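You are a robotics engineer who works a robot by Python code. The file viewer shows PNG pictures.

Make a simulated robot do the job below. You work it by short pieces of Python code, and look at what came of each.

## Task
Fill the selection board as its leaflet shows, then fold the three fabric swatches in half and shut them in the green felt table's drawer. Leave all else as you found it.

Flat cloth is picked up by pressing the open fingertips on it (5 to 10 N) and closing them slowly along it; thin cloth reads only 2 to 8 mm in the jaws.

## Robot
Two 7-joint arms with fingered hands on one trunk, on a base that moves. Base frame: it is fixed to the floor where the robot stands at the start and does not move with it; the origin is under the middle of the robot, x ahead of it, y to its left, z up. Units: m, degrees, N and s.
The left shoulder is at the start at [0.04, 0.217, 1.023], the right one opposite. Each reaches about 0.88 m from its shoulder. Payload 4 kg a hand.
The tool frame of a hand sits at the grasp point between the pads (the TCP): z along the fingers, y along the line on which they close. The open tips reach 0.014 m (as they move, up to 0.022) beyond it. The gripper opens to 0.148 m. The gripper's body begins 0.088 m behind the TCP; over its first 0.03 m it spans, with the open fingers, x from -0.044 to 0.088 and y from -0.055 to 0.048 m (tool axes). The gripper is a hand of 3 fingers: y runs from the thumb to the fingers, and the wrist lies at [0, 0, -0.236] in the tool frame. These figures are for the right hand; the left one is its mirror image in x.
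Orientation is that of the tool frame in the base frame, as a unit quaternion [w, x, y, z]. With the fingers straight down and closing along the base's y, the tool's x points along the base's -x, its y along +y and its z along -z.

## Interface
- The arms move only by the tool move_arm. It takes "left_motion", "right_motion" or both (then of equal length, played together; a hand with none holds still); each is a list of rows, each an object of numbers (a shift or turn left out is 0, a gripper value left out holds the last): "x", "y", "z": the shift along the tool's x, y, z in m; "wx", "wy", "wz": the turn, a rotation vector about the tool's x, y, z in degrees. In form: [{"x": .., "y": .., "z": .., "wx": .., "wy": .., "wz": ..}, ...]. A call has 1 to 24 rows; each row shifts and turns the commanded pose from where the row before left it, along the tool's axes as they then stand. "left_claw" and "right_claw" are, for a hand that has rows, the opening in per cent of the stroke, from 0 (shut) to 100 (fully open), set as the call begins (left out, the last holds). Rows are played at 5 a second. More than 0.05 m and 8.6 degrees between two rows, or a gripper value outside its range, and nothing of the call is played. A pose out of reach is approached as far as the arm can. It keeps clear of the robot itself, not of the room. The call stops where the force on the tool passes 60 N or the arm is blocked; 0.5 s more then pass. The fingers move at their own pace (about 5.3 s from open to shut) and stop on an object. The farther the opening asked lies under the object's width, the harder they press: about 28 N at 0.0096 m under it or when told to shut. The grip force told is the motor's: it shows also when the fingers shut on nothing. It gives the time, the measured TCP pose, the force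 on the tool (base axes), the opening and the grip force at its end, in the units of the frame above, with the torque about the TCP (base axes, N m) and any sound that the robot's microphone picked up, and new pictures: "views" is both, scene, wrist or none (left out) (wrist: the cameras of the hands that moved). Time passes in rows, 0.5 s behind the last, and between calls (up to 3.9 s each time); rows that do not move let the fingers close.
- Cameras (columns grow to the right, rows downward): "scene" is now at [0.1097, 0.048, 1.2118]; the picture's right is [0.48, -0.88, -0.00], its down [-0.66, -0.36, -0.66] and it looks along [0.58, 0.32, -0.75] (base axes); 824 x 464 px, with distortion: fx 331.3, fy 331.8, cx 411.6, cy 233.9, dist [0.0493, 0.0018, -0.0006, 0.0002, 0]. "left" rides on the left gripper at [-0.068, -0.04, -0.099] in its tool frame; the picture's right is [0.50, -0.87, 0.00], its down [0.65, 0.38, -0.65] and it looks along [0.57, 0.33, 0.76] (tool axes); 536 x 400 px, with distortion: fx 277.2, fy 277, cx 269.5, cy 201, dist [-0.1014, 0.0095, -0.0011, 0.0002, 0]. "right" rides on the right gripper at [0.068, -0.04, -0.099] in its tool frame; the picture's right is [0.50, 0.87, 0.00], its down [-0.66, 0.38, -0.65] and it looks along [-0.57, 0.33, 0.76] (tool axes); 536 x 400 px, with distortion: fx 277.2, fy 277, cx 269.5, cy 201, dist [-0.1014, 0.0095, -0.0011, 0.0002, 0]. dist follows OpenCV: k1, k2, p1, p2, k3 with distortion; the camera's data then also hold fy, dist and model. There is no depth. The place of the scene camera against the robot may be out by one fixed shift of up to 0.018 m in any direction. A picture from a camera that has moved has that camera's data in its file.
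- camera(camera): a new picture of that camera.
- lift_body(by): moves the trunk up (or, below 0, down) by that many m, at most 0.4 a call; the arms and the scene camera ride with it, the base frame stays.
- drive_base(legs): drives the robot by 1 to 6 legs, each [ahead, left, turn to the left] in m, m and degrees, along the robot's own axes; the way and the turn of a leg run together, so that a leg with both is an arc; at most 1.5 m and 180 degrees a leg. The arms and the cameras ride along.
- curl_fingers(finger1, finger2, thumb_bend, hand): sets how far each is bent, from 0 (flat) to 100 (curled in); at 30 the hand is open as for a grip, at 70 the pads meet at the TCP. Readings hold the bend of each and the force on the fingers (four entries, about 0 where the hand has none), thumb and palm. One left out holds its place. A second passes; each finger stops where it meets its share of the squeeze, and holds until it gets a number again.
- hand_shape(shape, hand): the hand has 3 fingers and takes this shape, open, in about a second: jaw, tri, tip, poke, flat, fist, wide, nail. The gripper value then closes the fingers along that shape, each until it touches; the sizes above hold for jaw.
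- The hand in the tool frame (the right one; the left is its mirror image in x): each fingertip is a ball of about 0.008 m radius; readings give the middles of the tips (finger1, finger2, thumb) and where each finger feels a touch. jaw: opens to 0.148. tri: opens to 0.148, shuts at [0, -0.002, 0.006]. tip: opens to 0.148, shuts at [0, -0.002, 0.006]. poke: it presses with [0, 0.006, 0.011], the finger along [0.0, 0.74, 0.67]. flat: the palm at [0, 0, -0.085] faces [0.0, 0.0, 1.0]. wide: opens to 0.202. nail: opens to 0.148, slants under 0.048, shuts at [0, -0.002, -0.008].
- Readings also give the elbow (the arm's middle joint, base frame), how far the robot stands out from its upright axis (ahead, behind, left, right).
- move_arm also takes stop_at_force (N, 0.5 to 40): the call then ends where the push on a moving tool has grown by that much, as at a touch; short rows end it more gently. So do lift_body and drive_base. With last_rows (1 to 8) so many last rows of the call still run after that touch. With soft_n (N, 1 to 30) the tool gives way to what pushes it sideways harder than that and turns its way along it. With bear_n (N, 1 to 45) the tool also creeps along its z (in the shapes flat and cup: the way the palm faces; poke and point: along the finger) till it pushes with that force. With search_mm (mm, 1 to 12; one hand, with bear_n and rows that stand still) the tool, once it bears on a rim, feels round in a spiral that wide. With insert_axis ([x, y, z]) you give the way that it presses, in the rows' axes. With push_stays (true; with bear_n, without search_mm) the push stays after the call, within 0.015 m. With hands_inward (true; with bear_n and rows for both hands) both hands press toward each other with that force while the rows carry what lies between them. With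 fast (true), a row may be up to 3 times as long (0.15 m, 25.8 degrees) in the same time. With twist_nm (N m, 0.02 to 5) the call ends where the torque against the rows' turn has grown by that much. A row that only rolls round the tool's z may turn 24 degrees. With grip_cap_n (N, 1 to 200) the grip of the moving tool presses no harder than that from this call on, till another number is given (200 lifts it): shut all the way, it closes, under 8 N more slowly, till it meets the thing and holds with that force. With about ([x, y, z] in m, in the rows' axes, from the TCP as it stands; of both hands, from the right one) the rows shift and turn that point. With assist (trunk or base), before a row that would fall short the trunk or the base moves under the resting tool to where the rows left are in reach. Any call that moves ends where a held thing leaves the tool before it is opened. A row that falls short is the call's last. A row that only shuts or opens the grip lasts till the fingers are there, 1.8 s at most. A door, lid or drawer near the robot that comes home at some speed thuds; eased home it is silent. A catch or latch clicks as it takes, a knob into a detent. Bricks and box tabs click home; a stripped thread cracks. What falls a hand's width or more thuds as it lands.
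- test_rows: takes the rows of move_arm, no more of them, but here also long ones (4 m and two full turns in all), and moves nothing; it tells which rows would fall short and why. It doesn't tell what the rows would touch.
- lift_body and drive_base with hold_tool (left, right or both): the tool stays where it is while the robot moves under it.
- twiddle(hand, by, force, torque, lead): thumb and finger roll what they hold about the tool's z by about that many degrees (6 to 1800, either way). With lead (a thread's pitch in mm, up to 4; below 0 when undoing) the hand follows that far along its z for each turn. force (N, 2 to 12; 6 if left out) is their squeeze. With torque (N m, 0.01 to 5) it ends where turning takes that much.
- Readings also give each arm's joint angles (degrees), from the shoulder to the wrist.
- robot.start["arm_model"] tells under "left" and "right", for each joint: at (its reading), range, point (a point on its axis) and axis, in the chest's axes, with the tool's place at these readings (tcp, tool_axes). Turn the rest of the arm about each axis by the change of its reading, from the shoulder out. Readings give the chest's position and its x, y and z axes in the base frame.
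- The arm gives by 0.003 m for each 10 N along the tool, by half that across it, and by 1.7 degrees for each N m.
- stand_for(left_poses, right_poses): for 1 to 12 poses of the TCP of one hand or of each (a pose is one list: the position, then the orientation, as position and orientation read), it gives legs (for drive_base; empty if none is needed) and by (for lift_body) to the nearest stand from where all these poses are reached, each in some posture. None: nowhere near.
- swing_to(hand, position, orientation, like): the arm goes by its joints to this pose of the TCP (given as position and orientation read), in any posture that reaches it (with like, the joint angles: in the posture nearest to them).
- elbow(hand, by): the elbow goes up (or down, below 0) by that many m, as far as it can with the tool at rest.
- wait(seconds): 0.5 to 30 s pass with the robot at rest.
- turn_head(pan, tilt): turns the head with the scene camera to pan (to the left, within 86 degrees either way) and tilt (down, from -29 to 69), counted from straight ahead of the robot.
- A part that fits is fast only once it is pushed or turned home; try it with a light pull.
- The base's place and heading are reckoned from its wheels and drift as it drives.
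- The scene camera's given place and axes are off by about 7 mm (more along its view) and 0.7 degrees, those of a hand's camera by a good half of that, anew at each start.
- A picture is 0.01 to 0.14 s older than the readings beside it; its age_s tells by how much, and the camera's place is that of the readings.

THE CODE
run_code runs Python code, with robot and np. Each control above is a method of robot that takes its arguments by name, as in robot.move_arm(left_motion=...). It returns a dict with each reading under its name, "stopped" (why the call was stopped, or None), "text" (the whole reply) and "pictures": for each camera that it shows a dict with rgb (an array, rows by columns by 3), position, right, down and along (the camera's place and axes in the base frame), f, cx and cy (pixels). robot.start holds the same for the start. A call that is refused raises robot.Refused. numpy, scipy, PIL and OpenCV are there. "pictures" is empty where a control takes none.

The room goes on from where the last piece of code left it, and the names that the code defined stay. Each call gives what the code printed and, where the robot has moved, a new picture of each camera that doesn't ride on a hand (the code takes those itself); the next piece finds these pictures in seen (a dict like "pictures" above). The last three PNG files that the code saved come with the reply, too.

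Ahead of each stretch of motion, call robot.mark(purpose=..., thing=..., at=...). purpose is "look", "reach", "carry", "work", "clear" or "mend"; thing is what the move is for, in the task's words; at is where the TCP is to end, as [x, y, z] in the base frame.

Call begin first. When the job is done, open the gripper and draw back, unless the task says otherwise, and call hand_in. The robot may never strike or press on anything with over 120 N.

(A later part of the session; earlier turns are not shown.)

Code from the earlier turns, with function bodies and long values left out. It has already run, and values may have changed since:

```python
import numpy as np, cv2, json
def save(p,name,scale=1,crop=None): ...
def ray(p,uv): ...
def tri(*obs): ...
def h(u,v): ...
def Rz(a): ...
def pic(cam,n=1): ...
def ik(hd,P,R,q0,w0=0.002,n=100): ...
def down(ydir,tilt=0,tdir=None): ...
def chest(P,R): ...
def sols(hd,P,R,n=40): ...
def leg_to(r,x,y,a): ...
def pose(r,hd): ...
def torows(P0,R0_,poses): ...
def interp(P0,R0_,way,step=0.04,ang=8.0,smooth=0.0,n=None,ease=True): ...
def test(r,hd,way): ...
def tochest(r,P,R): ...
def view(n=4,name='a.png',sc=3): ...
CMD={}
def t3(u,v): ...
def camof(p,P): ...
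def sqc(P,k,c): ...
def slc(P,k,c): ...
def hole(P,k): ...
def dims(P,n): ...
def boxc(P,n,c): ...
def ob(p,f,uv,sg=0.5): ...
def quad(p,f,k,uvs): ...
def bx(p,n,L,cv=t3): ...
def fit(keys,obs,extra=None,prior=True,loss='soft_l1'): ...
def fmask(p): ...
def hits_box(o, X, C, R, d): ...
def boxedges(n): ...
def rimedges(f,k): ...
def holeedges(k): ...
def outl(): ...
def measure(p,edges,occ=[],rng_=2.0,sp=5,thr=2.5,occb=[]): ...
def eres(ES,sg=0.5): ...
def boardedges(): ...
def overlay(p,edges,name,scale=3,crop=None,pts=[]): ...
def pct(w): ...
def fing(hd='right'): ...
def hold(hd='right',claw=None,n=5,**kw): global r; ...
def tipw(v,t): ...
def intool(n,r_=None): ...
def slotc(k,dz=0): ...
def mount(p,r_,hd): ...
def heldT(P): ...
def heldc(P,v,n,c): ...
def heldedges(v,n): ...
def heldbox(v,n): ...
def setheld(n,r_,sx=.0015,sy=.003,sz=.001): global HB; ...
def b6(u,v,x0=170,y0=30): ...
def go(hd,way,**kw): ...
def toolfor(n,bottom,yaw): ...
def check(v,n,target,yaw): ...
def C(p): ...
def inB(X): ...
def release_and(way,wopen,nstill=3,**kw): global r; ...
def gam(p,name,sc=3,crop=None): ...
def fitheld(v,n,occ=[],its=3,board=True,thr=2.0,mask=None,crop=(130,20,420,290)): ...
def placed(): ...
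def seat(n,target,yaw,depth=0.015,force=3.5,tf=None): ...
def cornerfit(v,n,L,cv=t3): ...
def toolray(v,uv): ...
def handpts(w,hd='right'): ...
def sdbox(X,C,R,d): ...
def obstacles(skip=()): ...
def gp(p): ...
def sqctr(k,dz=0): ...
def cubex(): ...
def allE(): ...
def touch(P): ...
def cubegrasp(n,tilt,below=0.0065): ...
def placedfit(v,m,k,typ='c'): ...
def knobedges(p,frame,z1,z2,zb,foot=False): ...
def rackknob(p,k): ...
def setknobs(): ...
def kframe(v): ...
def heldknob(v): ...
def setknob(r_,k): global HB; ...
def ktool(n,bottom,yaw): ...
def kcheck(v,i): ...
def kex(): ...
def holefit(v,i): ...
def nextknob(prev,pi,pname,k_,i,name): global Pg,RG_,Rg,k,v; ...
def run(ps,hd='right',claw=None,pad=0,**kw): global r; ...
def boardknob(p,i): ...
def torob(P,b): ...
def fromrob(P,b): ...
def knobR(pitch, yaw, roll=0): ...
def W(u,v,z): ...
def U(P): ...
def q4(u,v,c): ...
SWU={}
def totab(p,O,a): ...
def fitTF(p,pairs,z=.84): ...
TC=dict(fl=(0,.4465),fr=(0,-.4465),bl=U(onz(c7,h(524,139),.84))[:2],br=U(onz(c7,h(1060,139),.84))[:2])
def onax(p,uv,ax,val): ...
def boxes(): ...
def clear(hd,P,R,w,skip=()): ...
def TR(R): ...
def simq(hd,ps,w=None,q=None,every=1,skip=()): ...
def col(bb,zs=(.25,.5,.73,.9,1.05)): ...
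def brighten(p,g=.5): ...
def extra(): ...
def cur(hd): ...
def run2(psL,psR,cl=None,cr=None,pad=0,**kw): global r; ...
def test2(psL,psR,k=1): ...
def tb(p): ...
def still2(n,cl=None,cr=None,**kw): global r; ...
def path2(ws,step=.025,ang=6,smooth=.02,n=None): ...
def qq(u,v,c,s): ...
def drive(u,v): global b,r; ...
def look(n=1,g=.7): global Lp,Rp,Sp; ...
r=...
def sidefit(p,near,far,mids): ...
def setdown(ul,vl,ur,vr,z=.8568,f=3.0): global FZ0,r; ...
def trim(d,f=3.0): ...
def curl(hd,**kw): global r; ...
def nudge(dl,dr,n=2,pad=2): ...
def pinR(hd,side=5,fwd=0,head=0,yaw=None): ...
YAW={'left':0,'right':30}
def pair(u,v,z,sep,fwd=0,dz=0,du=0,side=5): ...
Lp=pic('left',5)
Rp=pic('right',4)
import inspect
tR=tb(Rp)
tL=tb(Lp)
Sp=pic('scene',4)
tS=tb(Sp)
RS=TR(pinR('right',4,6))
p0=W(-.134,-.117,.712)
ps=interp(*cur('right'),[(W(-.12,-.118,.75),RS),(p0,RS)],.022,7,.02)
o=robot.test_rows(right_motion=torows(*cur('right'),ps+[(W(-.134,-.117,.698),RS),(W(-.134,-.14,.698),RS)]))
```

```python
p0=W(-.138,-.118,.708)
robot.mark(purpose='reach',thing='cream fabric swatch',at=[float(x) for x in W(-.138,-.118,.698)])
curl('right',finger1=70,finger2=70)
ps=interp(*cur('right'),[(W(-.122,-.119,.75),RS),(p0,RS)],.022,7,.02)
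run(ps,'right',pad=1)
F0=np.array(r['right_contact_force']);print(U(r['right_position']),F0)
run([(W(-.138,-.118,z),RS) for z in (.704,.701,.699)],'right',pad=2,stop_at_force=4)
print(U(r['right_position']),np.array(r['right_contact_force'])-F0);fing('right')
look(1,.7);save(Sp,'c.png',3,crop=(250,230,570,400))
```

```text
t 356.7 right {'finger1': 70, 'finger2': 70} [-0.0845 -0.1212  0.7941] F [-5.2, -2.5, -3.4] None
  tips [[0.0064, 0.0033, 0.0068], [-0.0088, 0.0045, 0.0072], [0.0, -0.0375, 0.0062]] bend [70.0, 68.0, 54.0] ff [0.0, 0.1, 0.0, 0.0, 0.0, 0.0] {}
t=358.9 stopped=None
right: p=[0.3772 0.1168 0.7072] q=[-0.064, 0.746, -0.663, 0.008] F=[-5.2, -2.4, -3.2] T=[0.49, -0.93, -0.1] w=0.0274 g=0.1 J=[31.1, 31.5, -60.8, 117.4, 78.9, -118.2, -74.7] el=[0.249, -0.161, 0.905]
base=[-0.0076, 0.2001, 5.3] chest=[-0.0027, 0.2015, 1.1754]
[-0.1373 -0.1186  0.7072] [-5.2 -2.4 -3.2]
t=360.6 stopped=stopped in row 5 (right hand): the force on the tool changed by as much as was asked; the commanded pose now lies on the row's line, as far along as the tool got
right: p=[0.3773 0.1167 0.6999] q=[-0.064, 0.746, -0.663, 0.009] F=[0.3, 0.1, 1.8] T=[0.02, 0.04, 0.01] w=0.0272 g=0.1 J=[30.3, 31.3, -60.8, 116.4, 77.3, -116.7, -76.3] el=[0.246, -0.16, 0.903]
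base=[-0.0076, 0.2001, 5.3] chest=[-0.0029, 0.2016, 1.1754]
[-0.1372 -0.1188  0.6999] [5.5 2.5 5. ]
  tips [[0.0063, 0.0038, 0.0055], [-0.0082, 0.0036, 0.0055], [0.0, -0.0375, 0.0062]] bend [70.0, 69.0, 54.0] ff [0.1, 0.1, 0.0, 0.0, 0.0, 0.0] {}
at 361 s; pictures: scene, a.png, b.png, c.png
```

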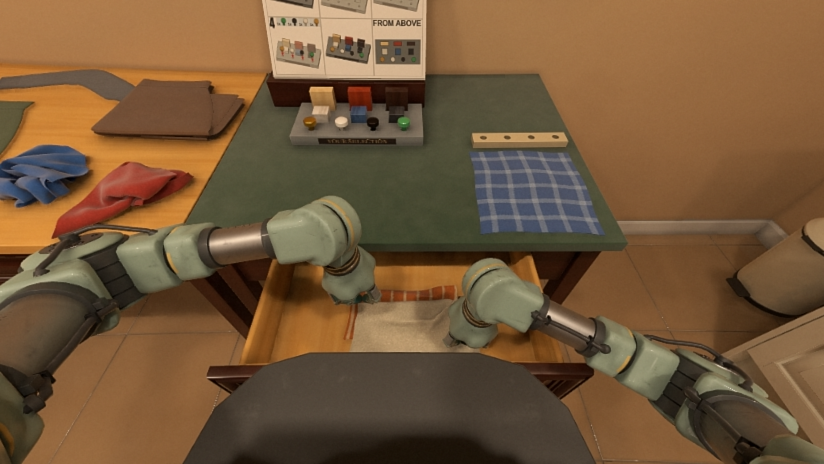

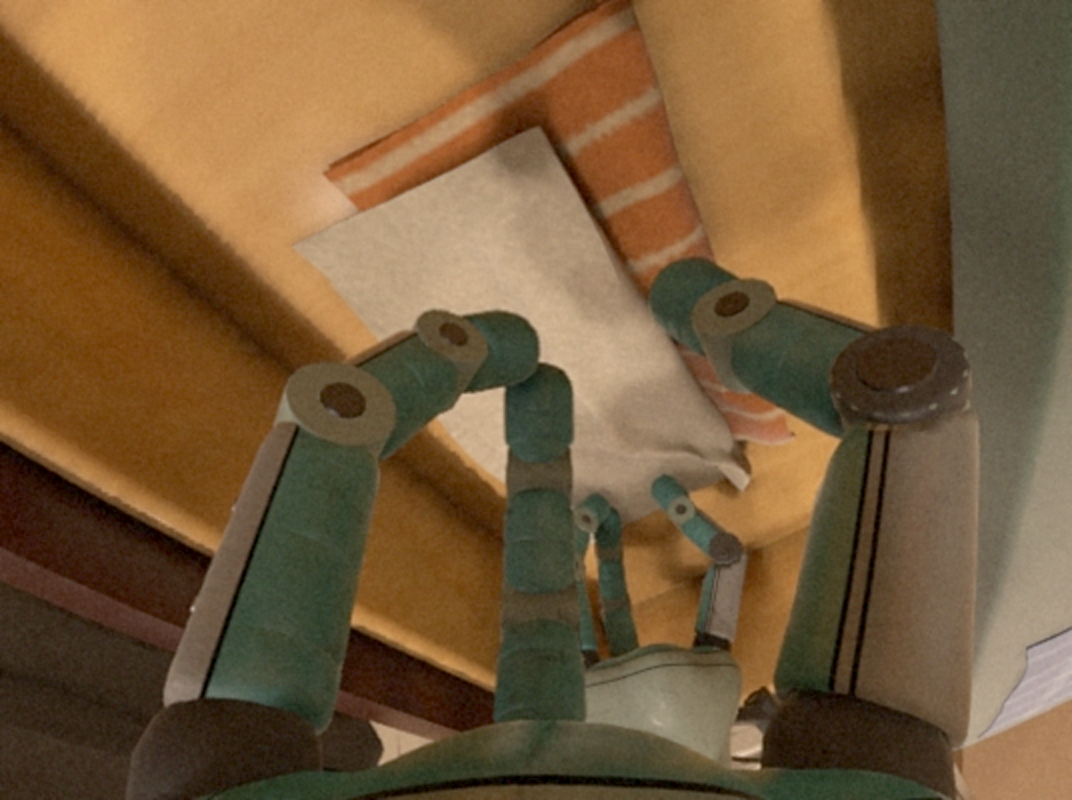

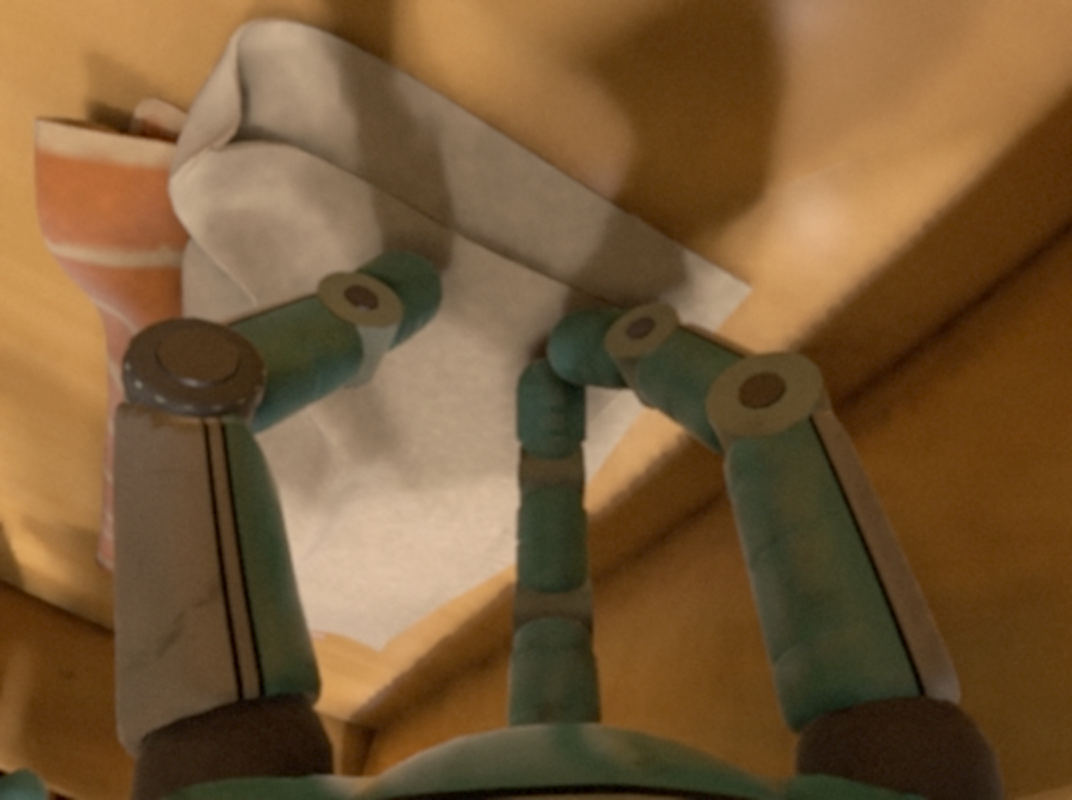

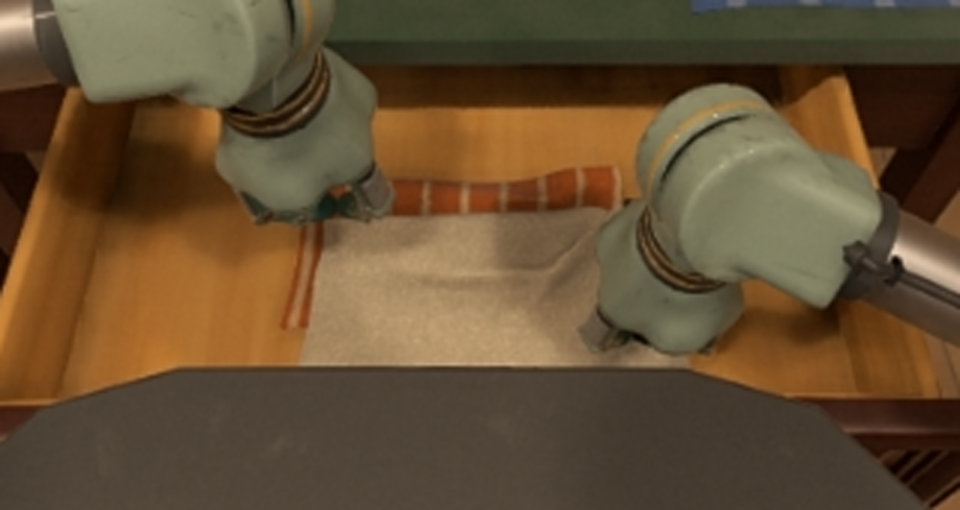

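```python
robot.mark(purpose='work',thing='cream fabric swatch',at=[float(x) for x in W(-.139,-.139,.70)])
CMD.clear();Pc,Rc_=cur('right');u0=U(Pc)
run([(W(u0[0]-.002*k/4,u0[1]-.020*k/4,u0[2]),Rc_) for k in range(1,5)],'right',pad=1)
print(U(r['right_position']));fing('right')
look(1,.7);save(Sp,'c.png',3,crop=(250,230,570,400))
```

```text
t=362.0 stopped=None
right: p=[0.3778 0.0964 0.7   ] q=[-0.064, 0.746, -0.663, 0.009] F=[0.4, 1.0, 0.7] T=[-0.1, 0.1, 0.0] w=0.0272 g=0.0 J=[29.6, 34.4, -59.8, 117.5, 77.1, -114.6, -78.6] el=[0.24, -0.178, 0.909]
base=[-0.0076, 0.2001, 5.3] chest=[-0.0029, 0.2014, 1.1754]
[-0.1389 -0.139   0.7   ]
  tips [[0.0063, 0.0038, 0.0055], [-0.0083, 0.0041, 0.0066], [0.0, -0.0375, 0.0062]] bend [70.0, 69.0, 54.0] ff [0.0, 0.1, 0.0, 0.0, 0.1, 0.0] {}
at 362 s; pictures: scene, a.png, b.png, c.png
```

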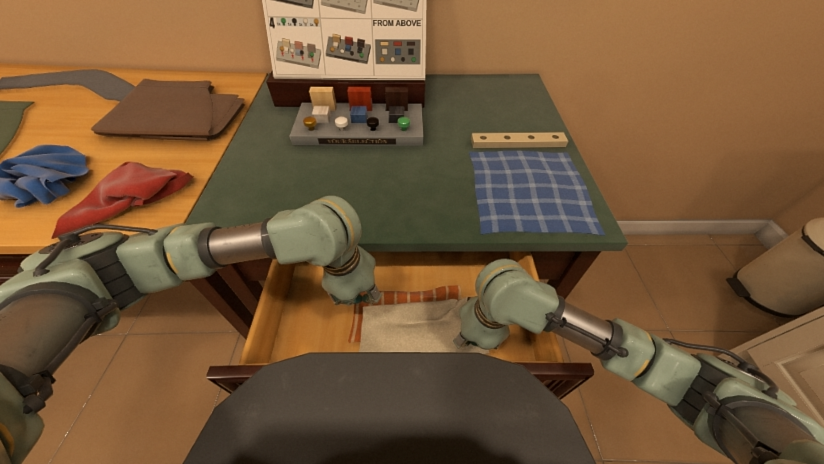

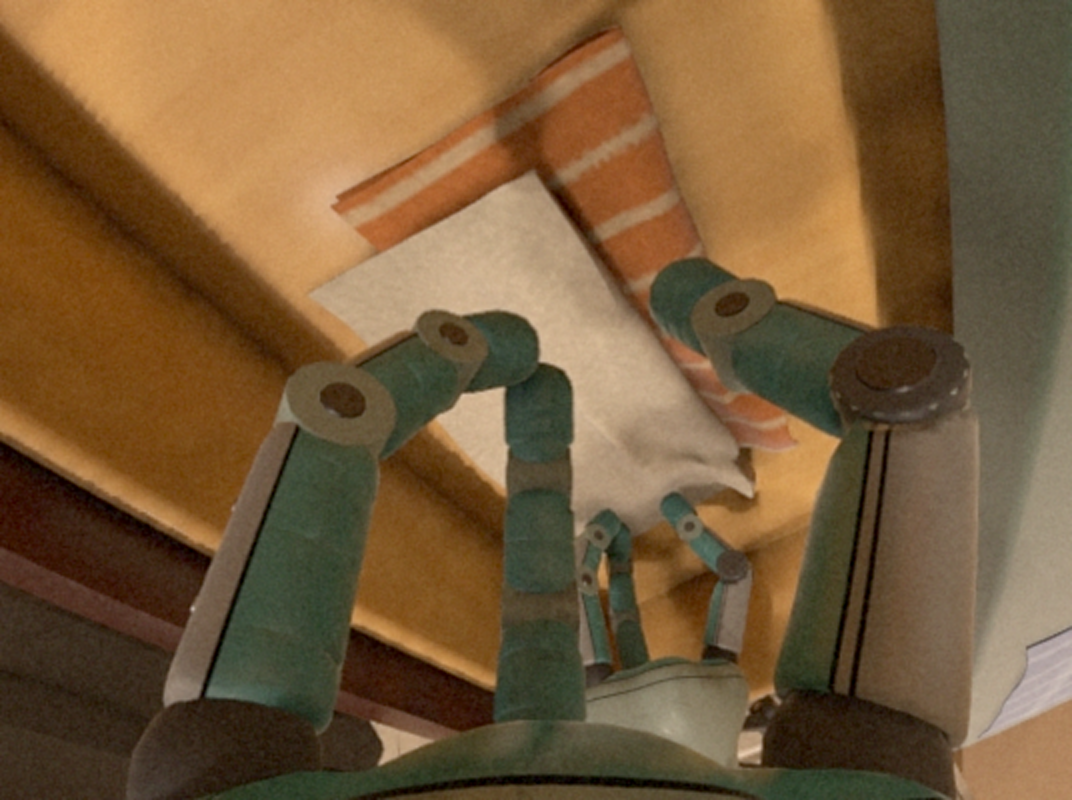

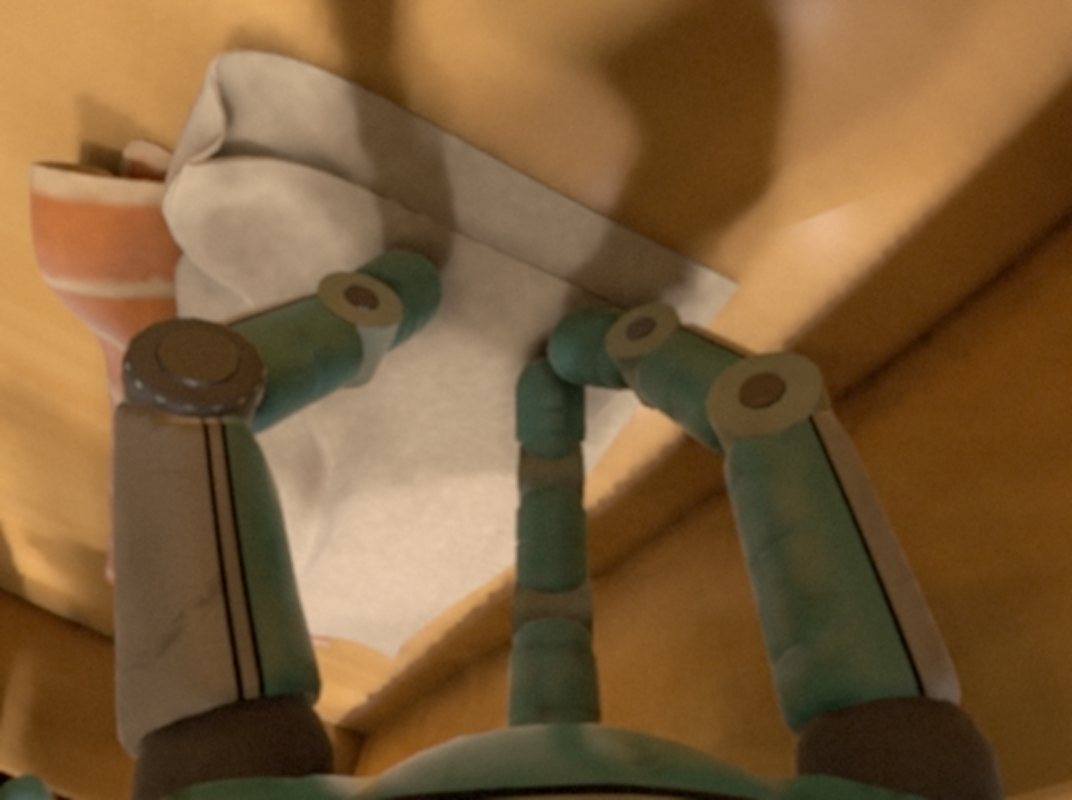

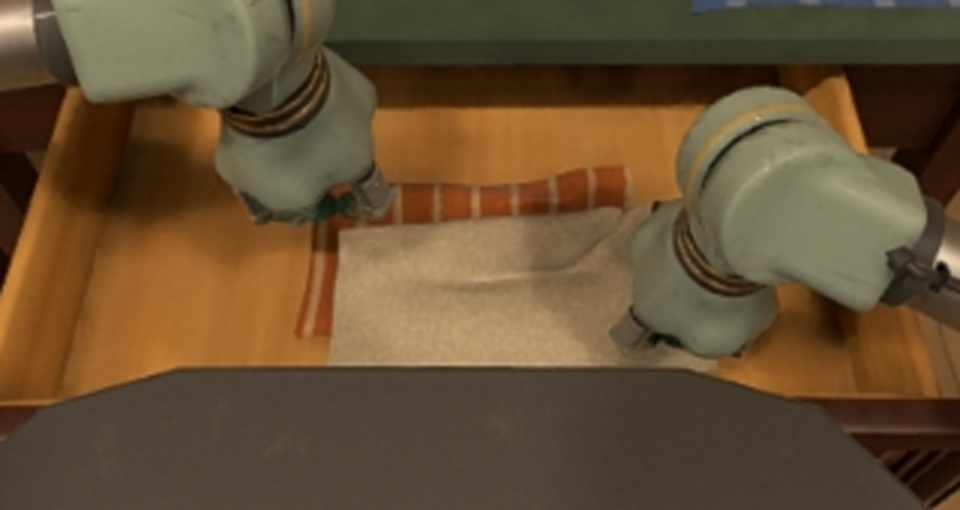

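```python
wl=[pair(-.095,-.018,.83,.2,7)[0],pair(-.075,-.01,.89,.205,3)[0],pair(.0,0,.925,.21,0)[0]]
wr=[(W(-.138,-.139,.72),RS),pair(-.11,-.025,.81,.21,6)[1],pair(-.075,-.01,.89,.205,3)[1],pair(.0,0,.925,.21,0)[1]]
c=[(W(-.139,-.139,.706),RS)]+interp(W(-.139,-.139,.706),RS,wr,.032,6,.025);a=interp(*cur('left'),wl,.03,6,.025,len(c))
print(len(c),min(clear('left',P,R,.06,skip=('floor',))[::-1] for P,R in a),min(clear('right',P,R,.06,skip=('floor',))[::-1] for P,R in c))
test2(a,c)
```

```text
11 (np.float64(0.033), 'top') (np.float64(0.022), 'frontin')
every row is in reach
at 362 s; pictures: scene
```

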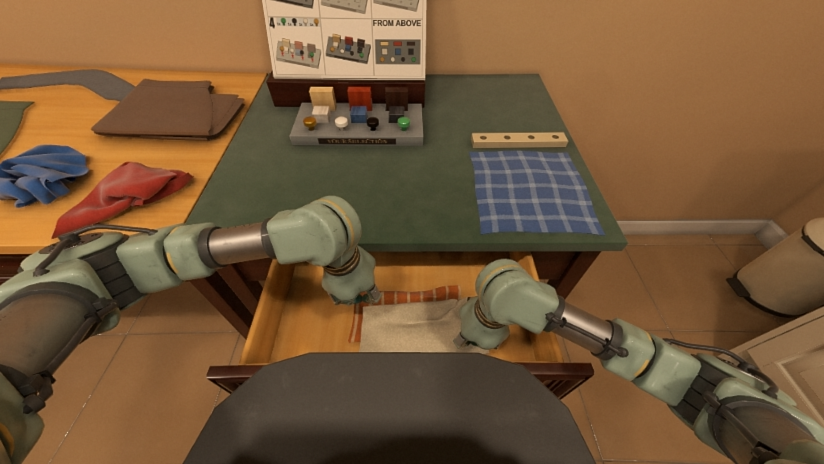

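```python
robot.mark(purpose='clear',thing='cream fabric swatch',at=[float(x) for x in c[-1][0]])
run2(a,c)
look(1,.7);save(Sp,'c.png',3,crop=(250,230,570,400))
```

```text
t=364.7 stopped=None
left: p=[0.4885 0.3548 0.9252] q=[0.028, 0.744, -0.667, 0.033] F=[-3.1, -4.1, -1.7] T=[0.66, -0.62, -0.06] w=0.0279 g=0.1 J=[78.5, 28.8, -75.2, 98.3, 122.3, -117.7, -72.0] el=[0.324, 0.602, 1.117]
right: p=[0.5118 0.1457 0.9252] q=[-0.029, 0.745, -0.666, -0.031] F=[-0.6, -0.6, -0.8] T=[0.12, -0.1, -0.02] w=0.0274 g=0.0 J=[70.7, 25.8, -62.8, 97.3, 125.1, -133.1, -66.7] el=[0.391, -0.113, 1.077]
base=[-0.0076, 0.2001, 5.3] chest=[-0.0015, 0.2018, 1.1756]
left at [-0.0003  0.1056  0.9252] err mm [-0.3  0.6  0.2]
right at [-0.0003 -0.1048  0.9252] err mm [-0.3  0.2  0.2]
at 365 s; pictures: scene, a.png, b.png, c.png
```

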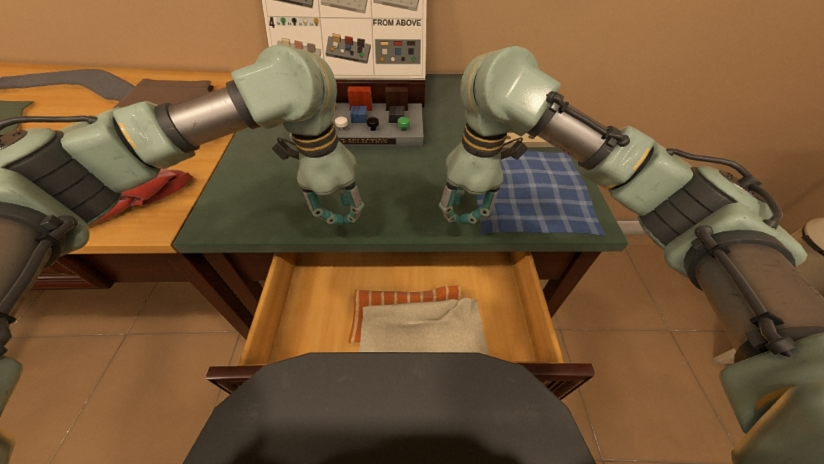

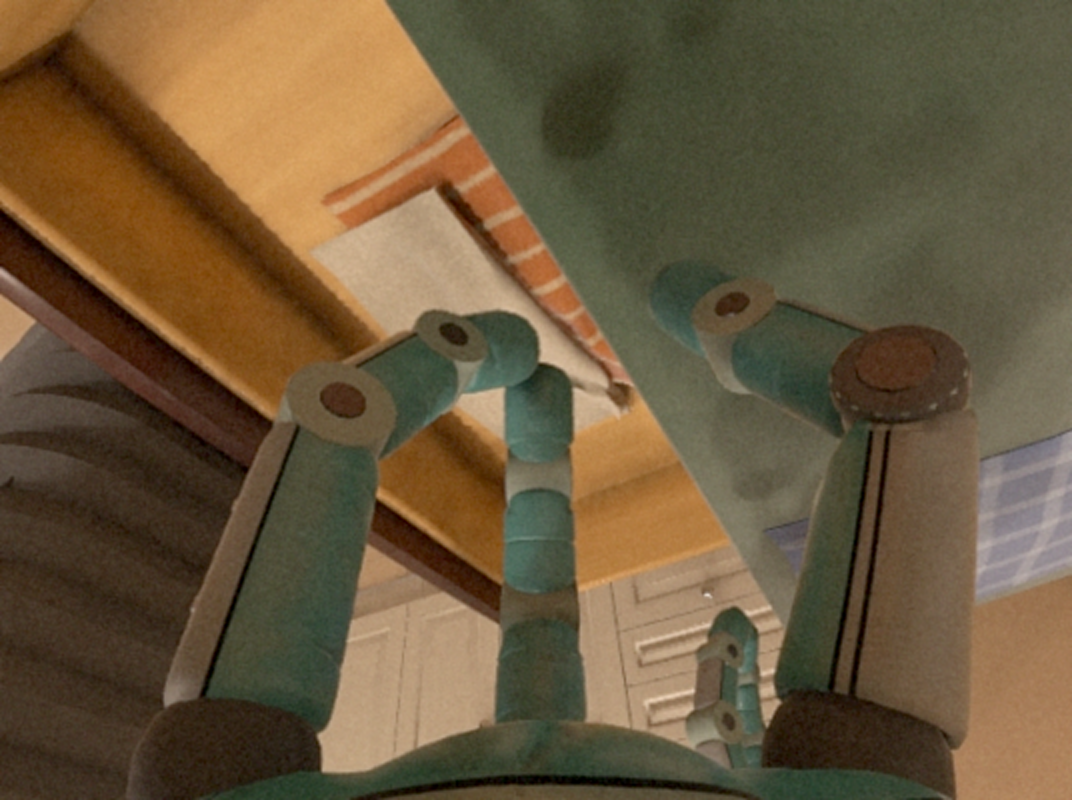

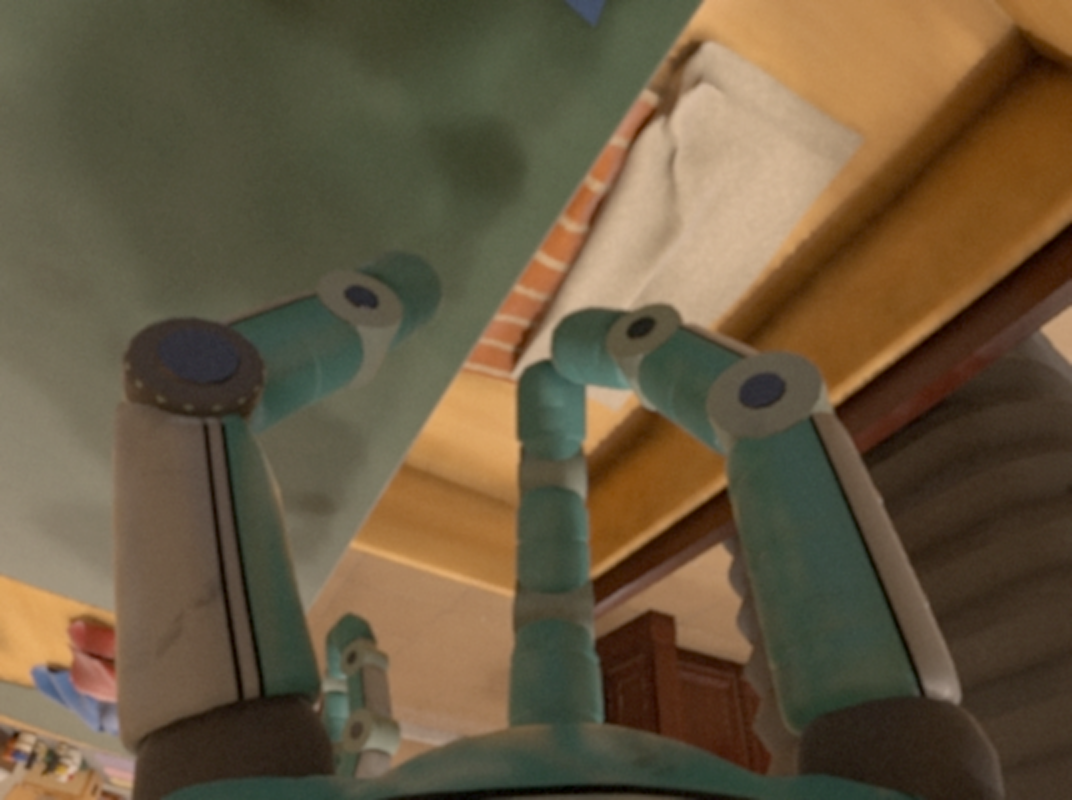

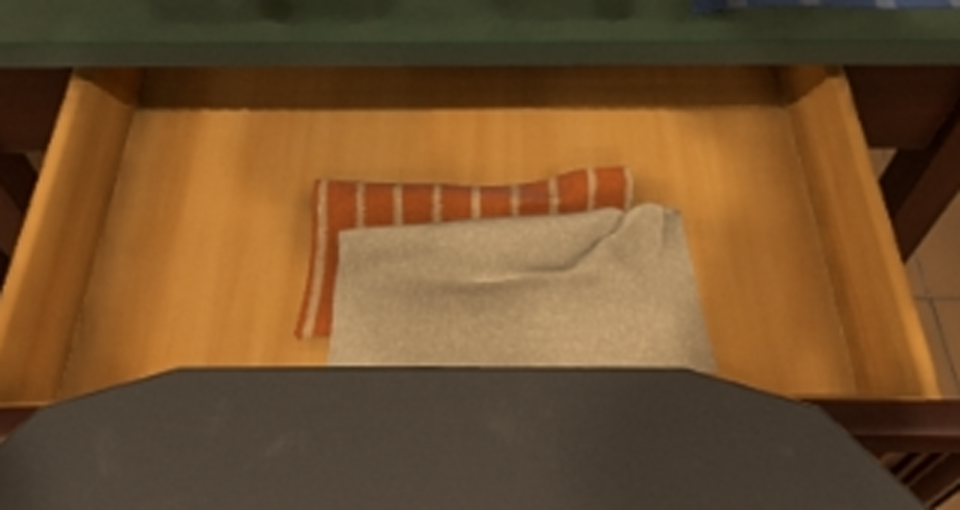

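```python
tS=tb(Sp)
for q in [(716,356),(730,285),(760,312),(824,300)]: print(q,onax(tS,q,2,0.0))
print({k:v for k,v in r.items() if 'stand' in k or 'out' in k})
print(r['text'][-900:])
print(TC,SWU)
save(brighten(Sp,.8),'c.png',2)
```

```text
(716, 356) [ 0.0737 -1.2375  0.    ]
(730, 285) [ 0.3968 -1.4913  0.    ]
(760, 312) [ 0.2644 -1.5299  0.    ]
(824, 300) [ 0.3244 -1.8259  0.    ]
{"left joints allow a turn about the tool's z of": [120.0, -290.0], "right joints allow a turn about the tool's z of": [290.0, -120.0], 'stands out': [0.59, 0.28, 0.44, 0.43]}
 0.1457, 0.9252]
right_orientation: [-0.029, 0.745, -0.666, -0.031]
right_contact_force: [-0.6, -0.6, -0.8]
right_torque: [0.12, -0.1, -0.02]
right_width: 0.0274
right_grip_force: 0.0
right_shape: fingers
right_bend: [70.0, 69.0, 54.0]
right_finger forces: [0.0, 0.0, 0.0, 0.0, 0.1, 0.0]
right_fingertips: [[0.0063, 0.0038, 0.0055], [-0.0083, 0.0041, 0.0066], [0.0, -0.0375, 0.0062]]
right_joint angles: [70.7, 25.8, -62.8, 97.3, 125.1, -133.1, -66.7]
right_elbow: [0.391, -0.113, 1.077]
left joints allow a turn about the tool's z of: [120.0, -290.0]
right joints allow a turn about the tool's z of: [290.0, -120.0]
trunk travel left (down, up): [-0.347, 0.159]
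robot x, y, heading: [-0.0076, 0.2001, 5.3]
stands out: [0.59, 0.28, 0.44, 0.43]
chest position: [-0.0015, 0.2018, 1.1756]
chest axes: [[0.9953, 0.0966, -0.005], [-0.0966, 0.9953, 0.0], [0.0049, 0.0005, 1.0]]
head pan, tilt: [-0.1, 50.1]
{'fl': (0, 0.4465), 'fr': (0, -0.4465), 'bl': array([0.7092, 0.4474]), 'br': array([ 0.7077, -0.4471])} {'orange': array([[0.0227, 0.4183, 0.842 ],
       [0.292 , 0.4106, 0.842 ],
       [0.2888, 0.1611, 0.842 ],
       [0.0183, 0.1683, 0.842 ],
       [0.1535, 0.4119, 0.842 ],
       [0.1446, 0.1615, 0.842 ]]), 'cream': array([[ 0.0225,  0.13  ,  0.842 ],
       [ 0.2929,  0.1232,  0.842 ],
       [ 0.2912, -0.1283,  0.842 ],
       [ 0.0183, -0.1203,  0.842 ],
       [ 0.1502,  0.1238,  0.842 ],
       [ 0.151 , -0.1306,  0.842 ]]), 'blue': array([[ 0.0225, -0.1595,  0.842 ],
       [ 0.2936, -0.1697,  0.842 ],
       [ 0.2872, -0.4167,  0.842 ],
       [ 0.0185, -0.409 ,  0.842 ],
       [ 0.1547, -0.1656,  0.842 ],
       [ 0.1531, -0.4203,  0.842 ]])}
at 365 s; pictures: c.png
```

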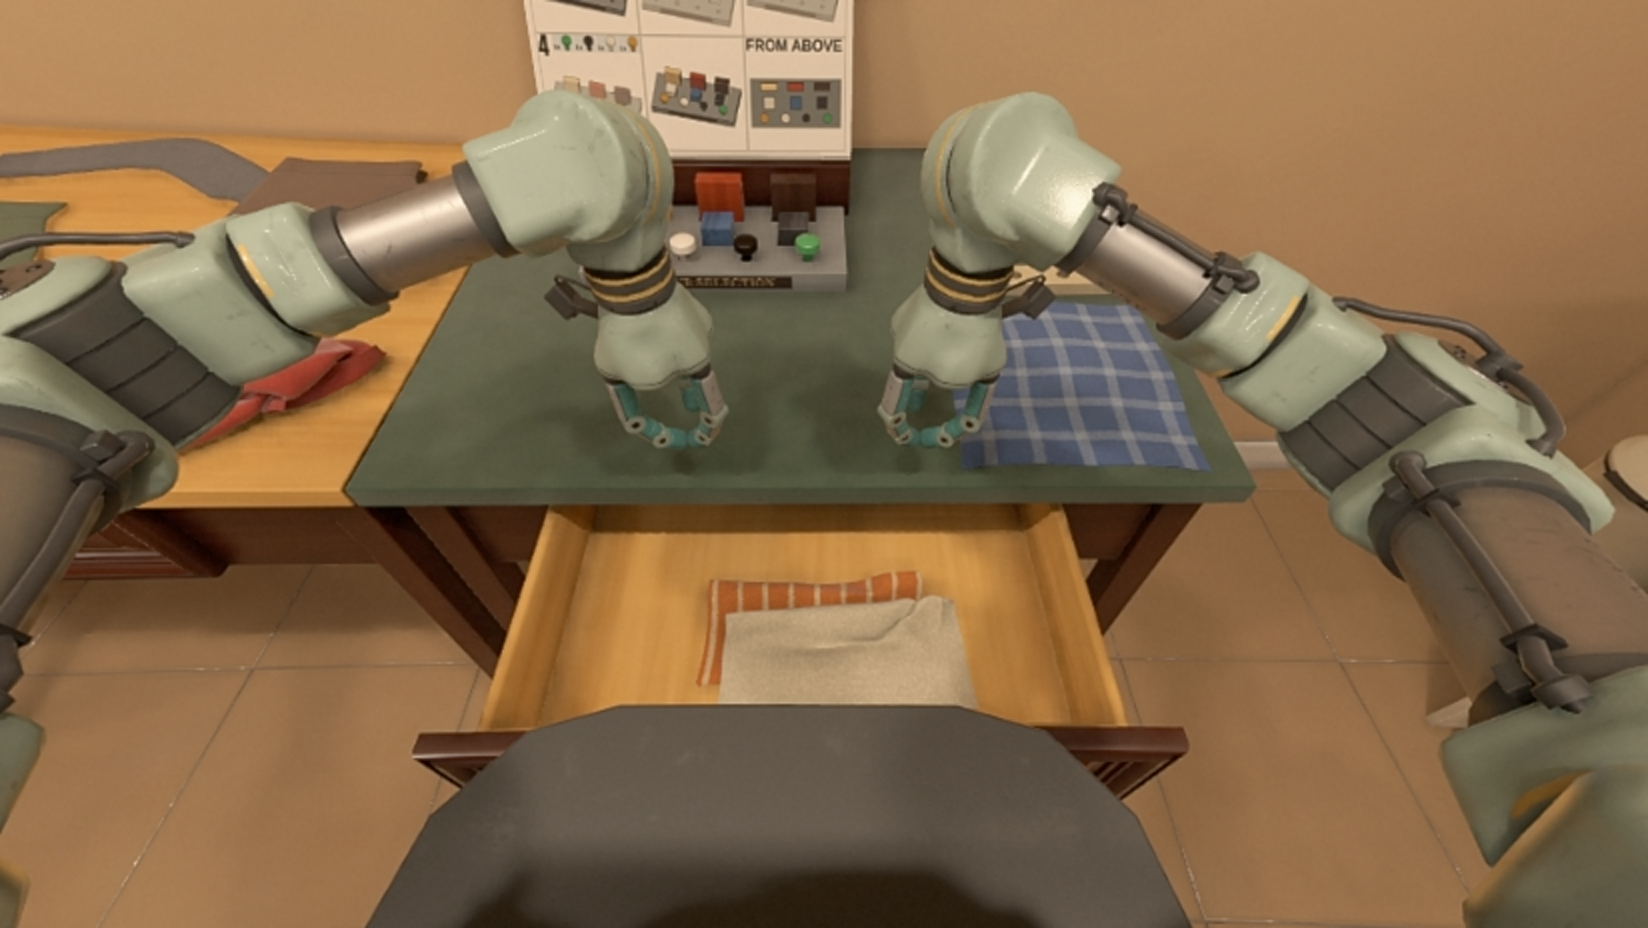

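```python
robot.mark(purpose='reach',thing='blue fabric swatch',at=[float(x) for x in W(.14,-.395,.857)])
keep=drive(-.498,-.293)
Sp=pic('scene',4);save(brighten(Sp,.8),'c.png',2)
```

```text
leg [ 0.0153 -0.2997  1.0635]
t=367.3 stopped=None
left: p=[0.534  0.0585 0.925 ] q=[0.029, 0.751, -0.659, 0.033] F=[-3.1, -4.9, -0.7] T=[0.81, -0.6, -0.05] w=0.0279 g=0.1 J=[78.5, 28.7, -75.2, 98.1, 122.4, -117.7, -72.1] el=[0.365, 0.303, 1.117]
right: p=[ 0.5618 -0.1503  0.9247] q=[-0.03, 0.751, -0.659, -0.033] F=[0.0, -0.2, -0.9] T=[0.05, 0.01, 0.0] w=0.0274 g=0.1 J=[70.6, 25.9, -62.6, 97.2, 125.1, -133.1, -66.9] el=[0.444, -0.411, 1.076]
base=[0.0404, -0.1018, 6.5] chest=[0.0469, -0.1034, 1.1756]
base in table (odometry) [-0.4962 -0.2986  0.    ] 0.14
at 367 s; pictures: scene, c.png
```

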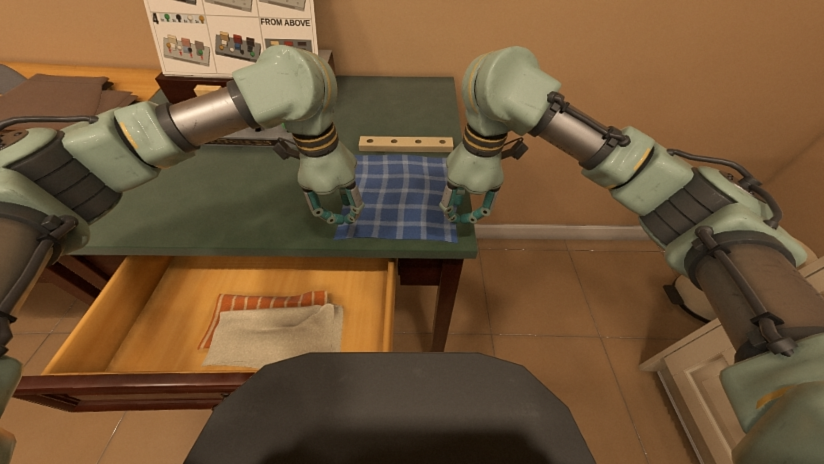

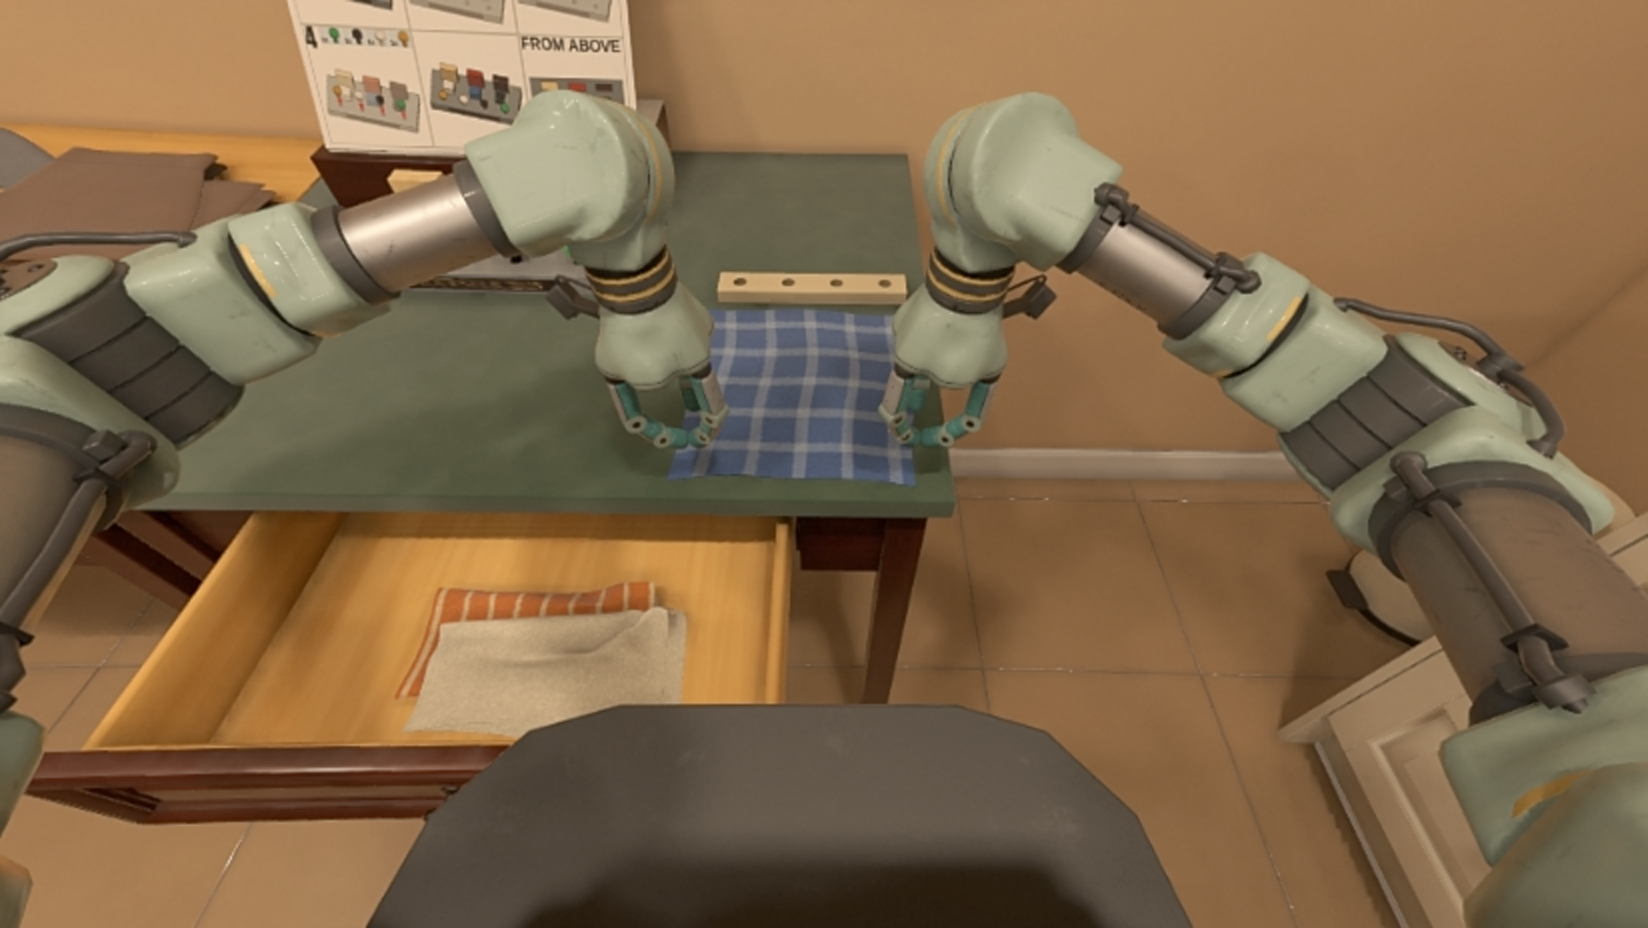

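```python
save(brighten(Sp,.7),'c.png',7,crop=(320,60,500,270))
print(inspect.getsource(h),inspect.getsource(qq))
```

```text
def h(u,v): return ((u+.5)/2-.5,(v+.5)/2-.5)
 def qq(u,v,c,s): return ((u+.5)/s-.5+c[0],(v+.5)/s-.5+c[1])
at 367 s; pictures: c.png
```

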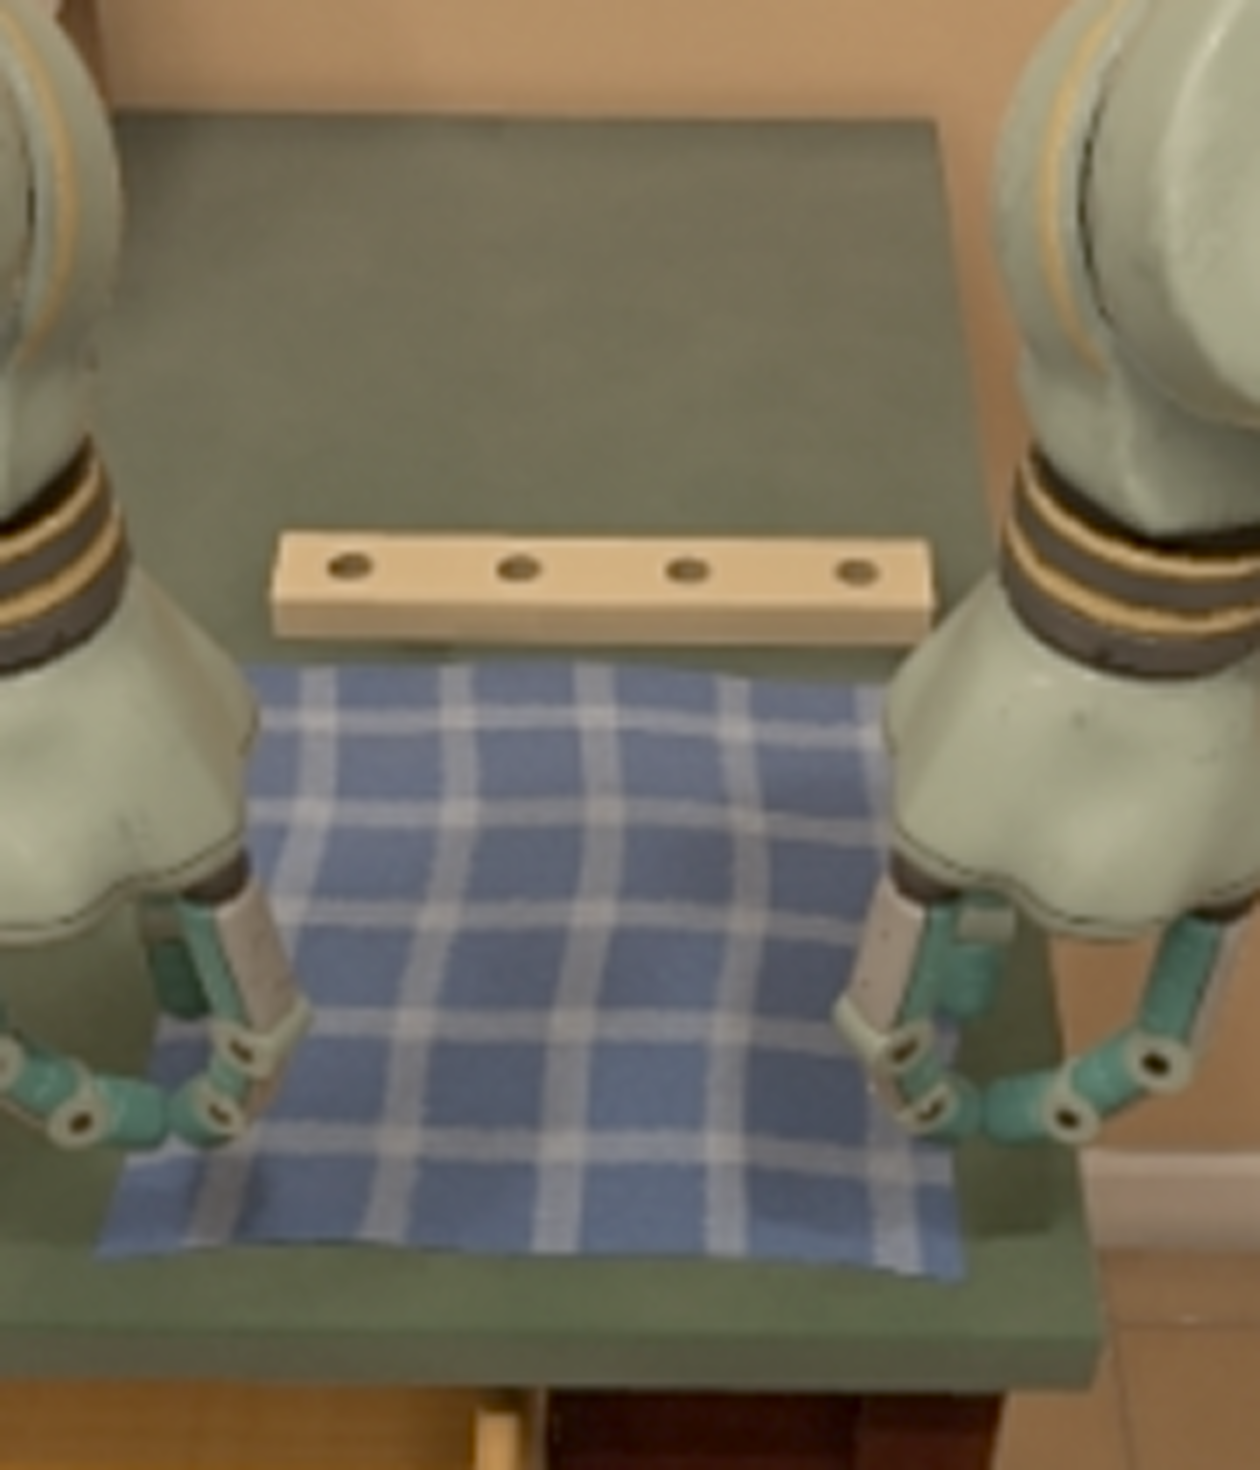

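```python
cq=lambda u,v:qq(u,v,(320,60),7)
fitTF(Sp,[(cq(1106,1338),TC['fr']),(cq(936,121),TC['br']),(cq(95,1257),SWU['blue'][0]),(cq(966,1283),SWU['blue'][3])])
tS=tb(Sp)
for q in [(95,1257),(966,1283),(250,664),(885,686),(600,662),(560,1255),(220,1245),(890,1272),(320,664),(350,912),(580,915),(760,925),(830,930),(350,1020),(570,1025),(830,1035)]: print(q,onax(tS,cq(*q),2,.842))
for hd in ('left','right'): print(U(r[hd+'_position']))
```

```text
TF [0.5011 0.2511 6.0318] res mm [[0.7, 0.7], [-2.8, -0.1], [0.3, -0.8], [1.8, 0.2]]
base in table [-0.4953 -0.3025  0.    ] 0.47
(95, 1257) [ 0.0223 -0.1587  0.842 ]
(966, 1283) [ 0.0166 -0.4089  0.842 ]
(250, 664) [ 0.2957 -0.1714  0.842 ]
(885, 686) [ 0.2876 -0.4006  0.842 ]
(600, 662) [ 0.2997 -0.2979  0.842 ]
(560, 1255) [ 0.0251 -0.2923  0.842 ]
(220, 1245) [ 0.0272 -0.1939  0.842 ]
(890, 1272) [ 0.0203 -0.3874  0.842 ]
(320, 664) [ 0.2963 -0.1966  0.842 ]
(350, 912) [ 0.1671 -0.2189  0.842 ]
(580, 915) [ 0.1671 -0.2942  0.842 ]
(760, 925) [ 0.1634 -0.3531  0.842 ]
(830, 930) [ 0.1614 -0.3758  0.842 ]
(350, 1020) [ 0.1182 -0.2233  0.842 ]
(570, 1025) [ 0.1172 -0.2924  0.842 ]
(830, 1035) [ 0.1142 -0.374   0.842 ]
[ 0.0125 -0.195   0.925 ]
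[ 0.0182 -0.4055  0.9247]
at 367 s; pictures: none, as the robot has not moved
```

```python
robot.mark(purpose='reach',thing='blue fabric swatch',at=[float(x) for x in W(.140,-.396,.857)])
w=(.1435,-.293,.89,.206,0,0,.007)
a,c=path2([(.09,-.295,.918,.208,0,0,.003),w],step=.03)
test2(a,c)
run2(a,c,pad=0)
curl('left',finger1=70,finger2=70,thumb_bend=48);curl('right',finger1=70,finger2=70,thumb_bend=48)
look(2,.7)
```

```text
every row is in reach

t=369.8 stopped=None
left: p=[0.6674 0.0788 0.8893] q=[0.029, 0.741, -0.67, 0.032] F=[-2.9, -4.4, -0.9] T=[0.73, -0.56, -0.06] w=0.0279 g=0.0 J=[76.8, 12.3, -67.1, 52.0, 109.7, -115.4, -106.5] el=[0.403, 0.208, 1.105]
right: p=[ 0.6818 -0.1274  0.8897] q=[-0.03, 0.742, -0.669, -0.032] F=[-0.5, -0.2, -0.3] T=[0.05, -0.07, 0.0] w=0.0274 g=0.1 J=[70.6, 9.8, -52.2, 56.3, 103.3, -127.5, -98.1] el=[0.457, -0.312, 1.073]
base=[0.0404, -0.1017, 6.5] chest=[0.0475, -0.1022, 1.1756]
left at [ 0.1473 -0.1888  0.8893] err mm [ 0.3  1.2 -0.7]
right at [ 0.1399 -0.3954  0.8897] err mm [-0.1  0.6 -0.3]
t 370.6 left {'finger1': 70, 'finger2': 70, 'thumb_bend': 48} [ 0.1474 -0.1887  0.8894] F [-2.8, -4.5, -1.1] None
  tips [[-0.0067, 0.0041, 0.006], [0.0076, 0.0035, 0.0063], [-0.0012, -0.0501, 0.0065]] bend [69.0, 69.0, 48.0] ff [0.0, 0.0, 0.1, 0.0, 0.0, 0.0] {}
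t 371.5 right {'finger1': 70, 'finger2': 70, 'thumb_bend': 48} [ 0.1399 -0.3955  0.8896] F [-0.4, -0.7, -0.2] None
  tips [[0.0063, 0.0038, 0.0055], [-0.0083, 0.0041, 0.0066], [0.0001, -0.0481, 0.0069]] bend [70.0, 69.0, 48.0] ff [0.1, 0.0, 0.0, 0.0, 0.0, 0.0] {}
at 372 s; pictures: scene, a.png, b.png
```

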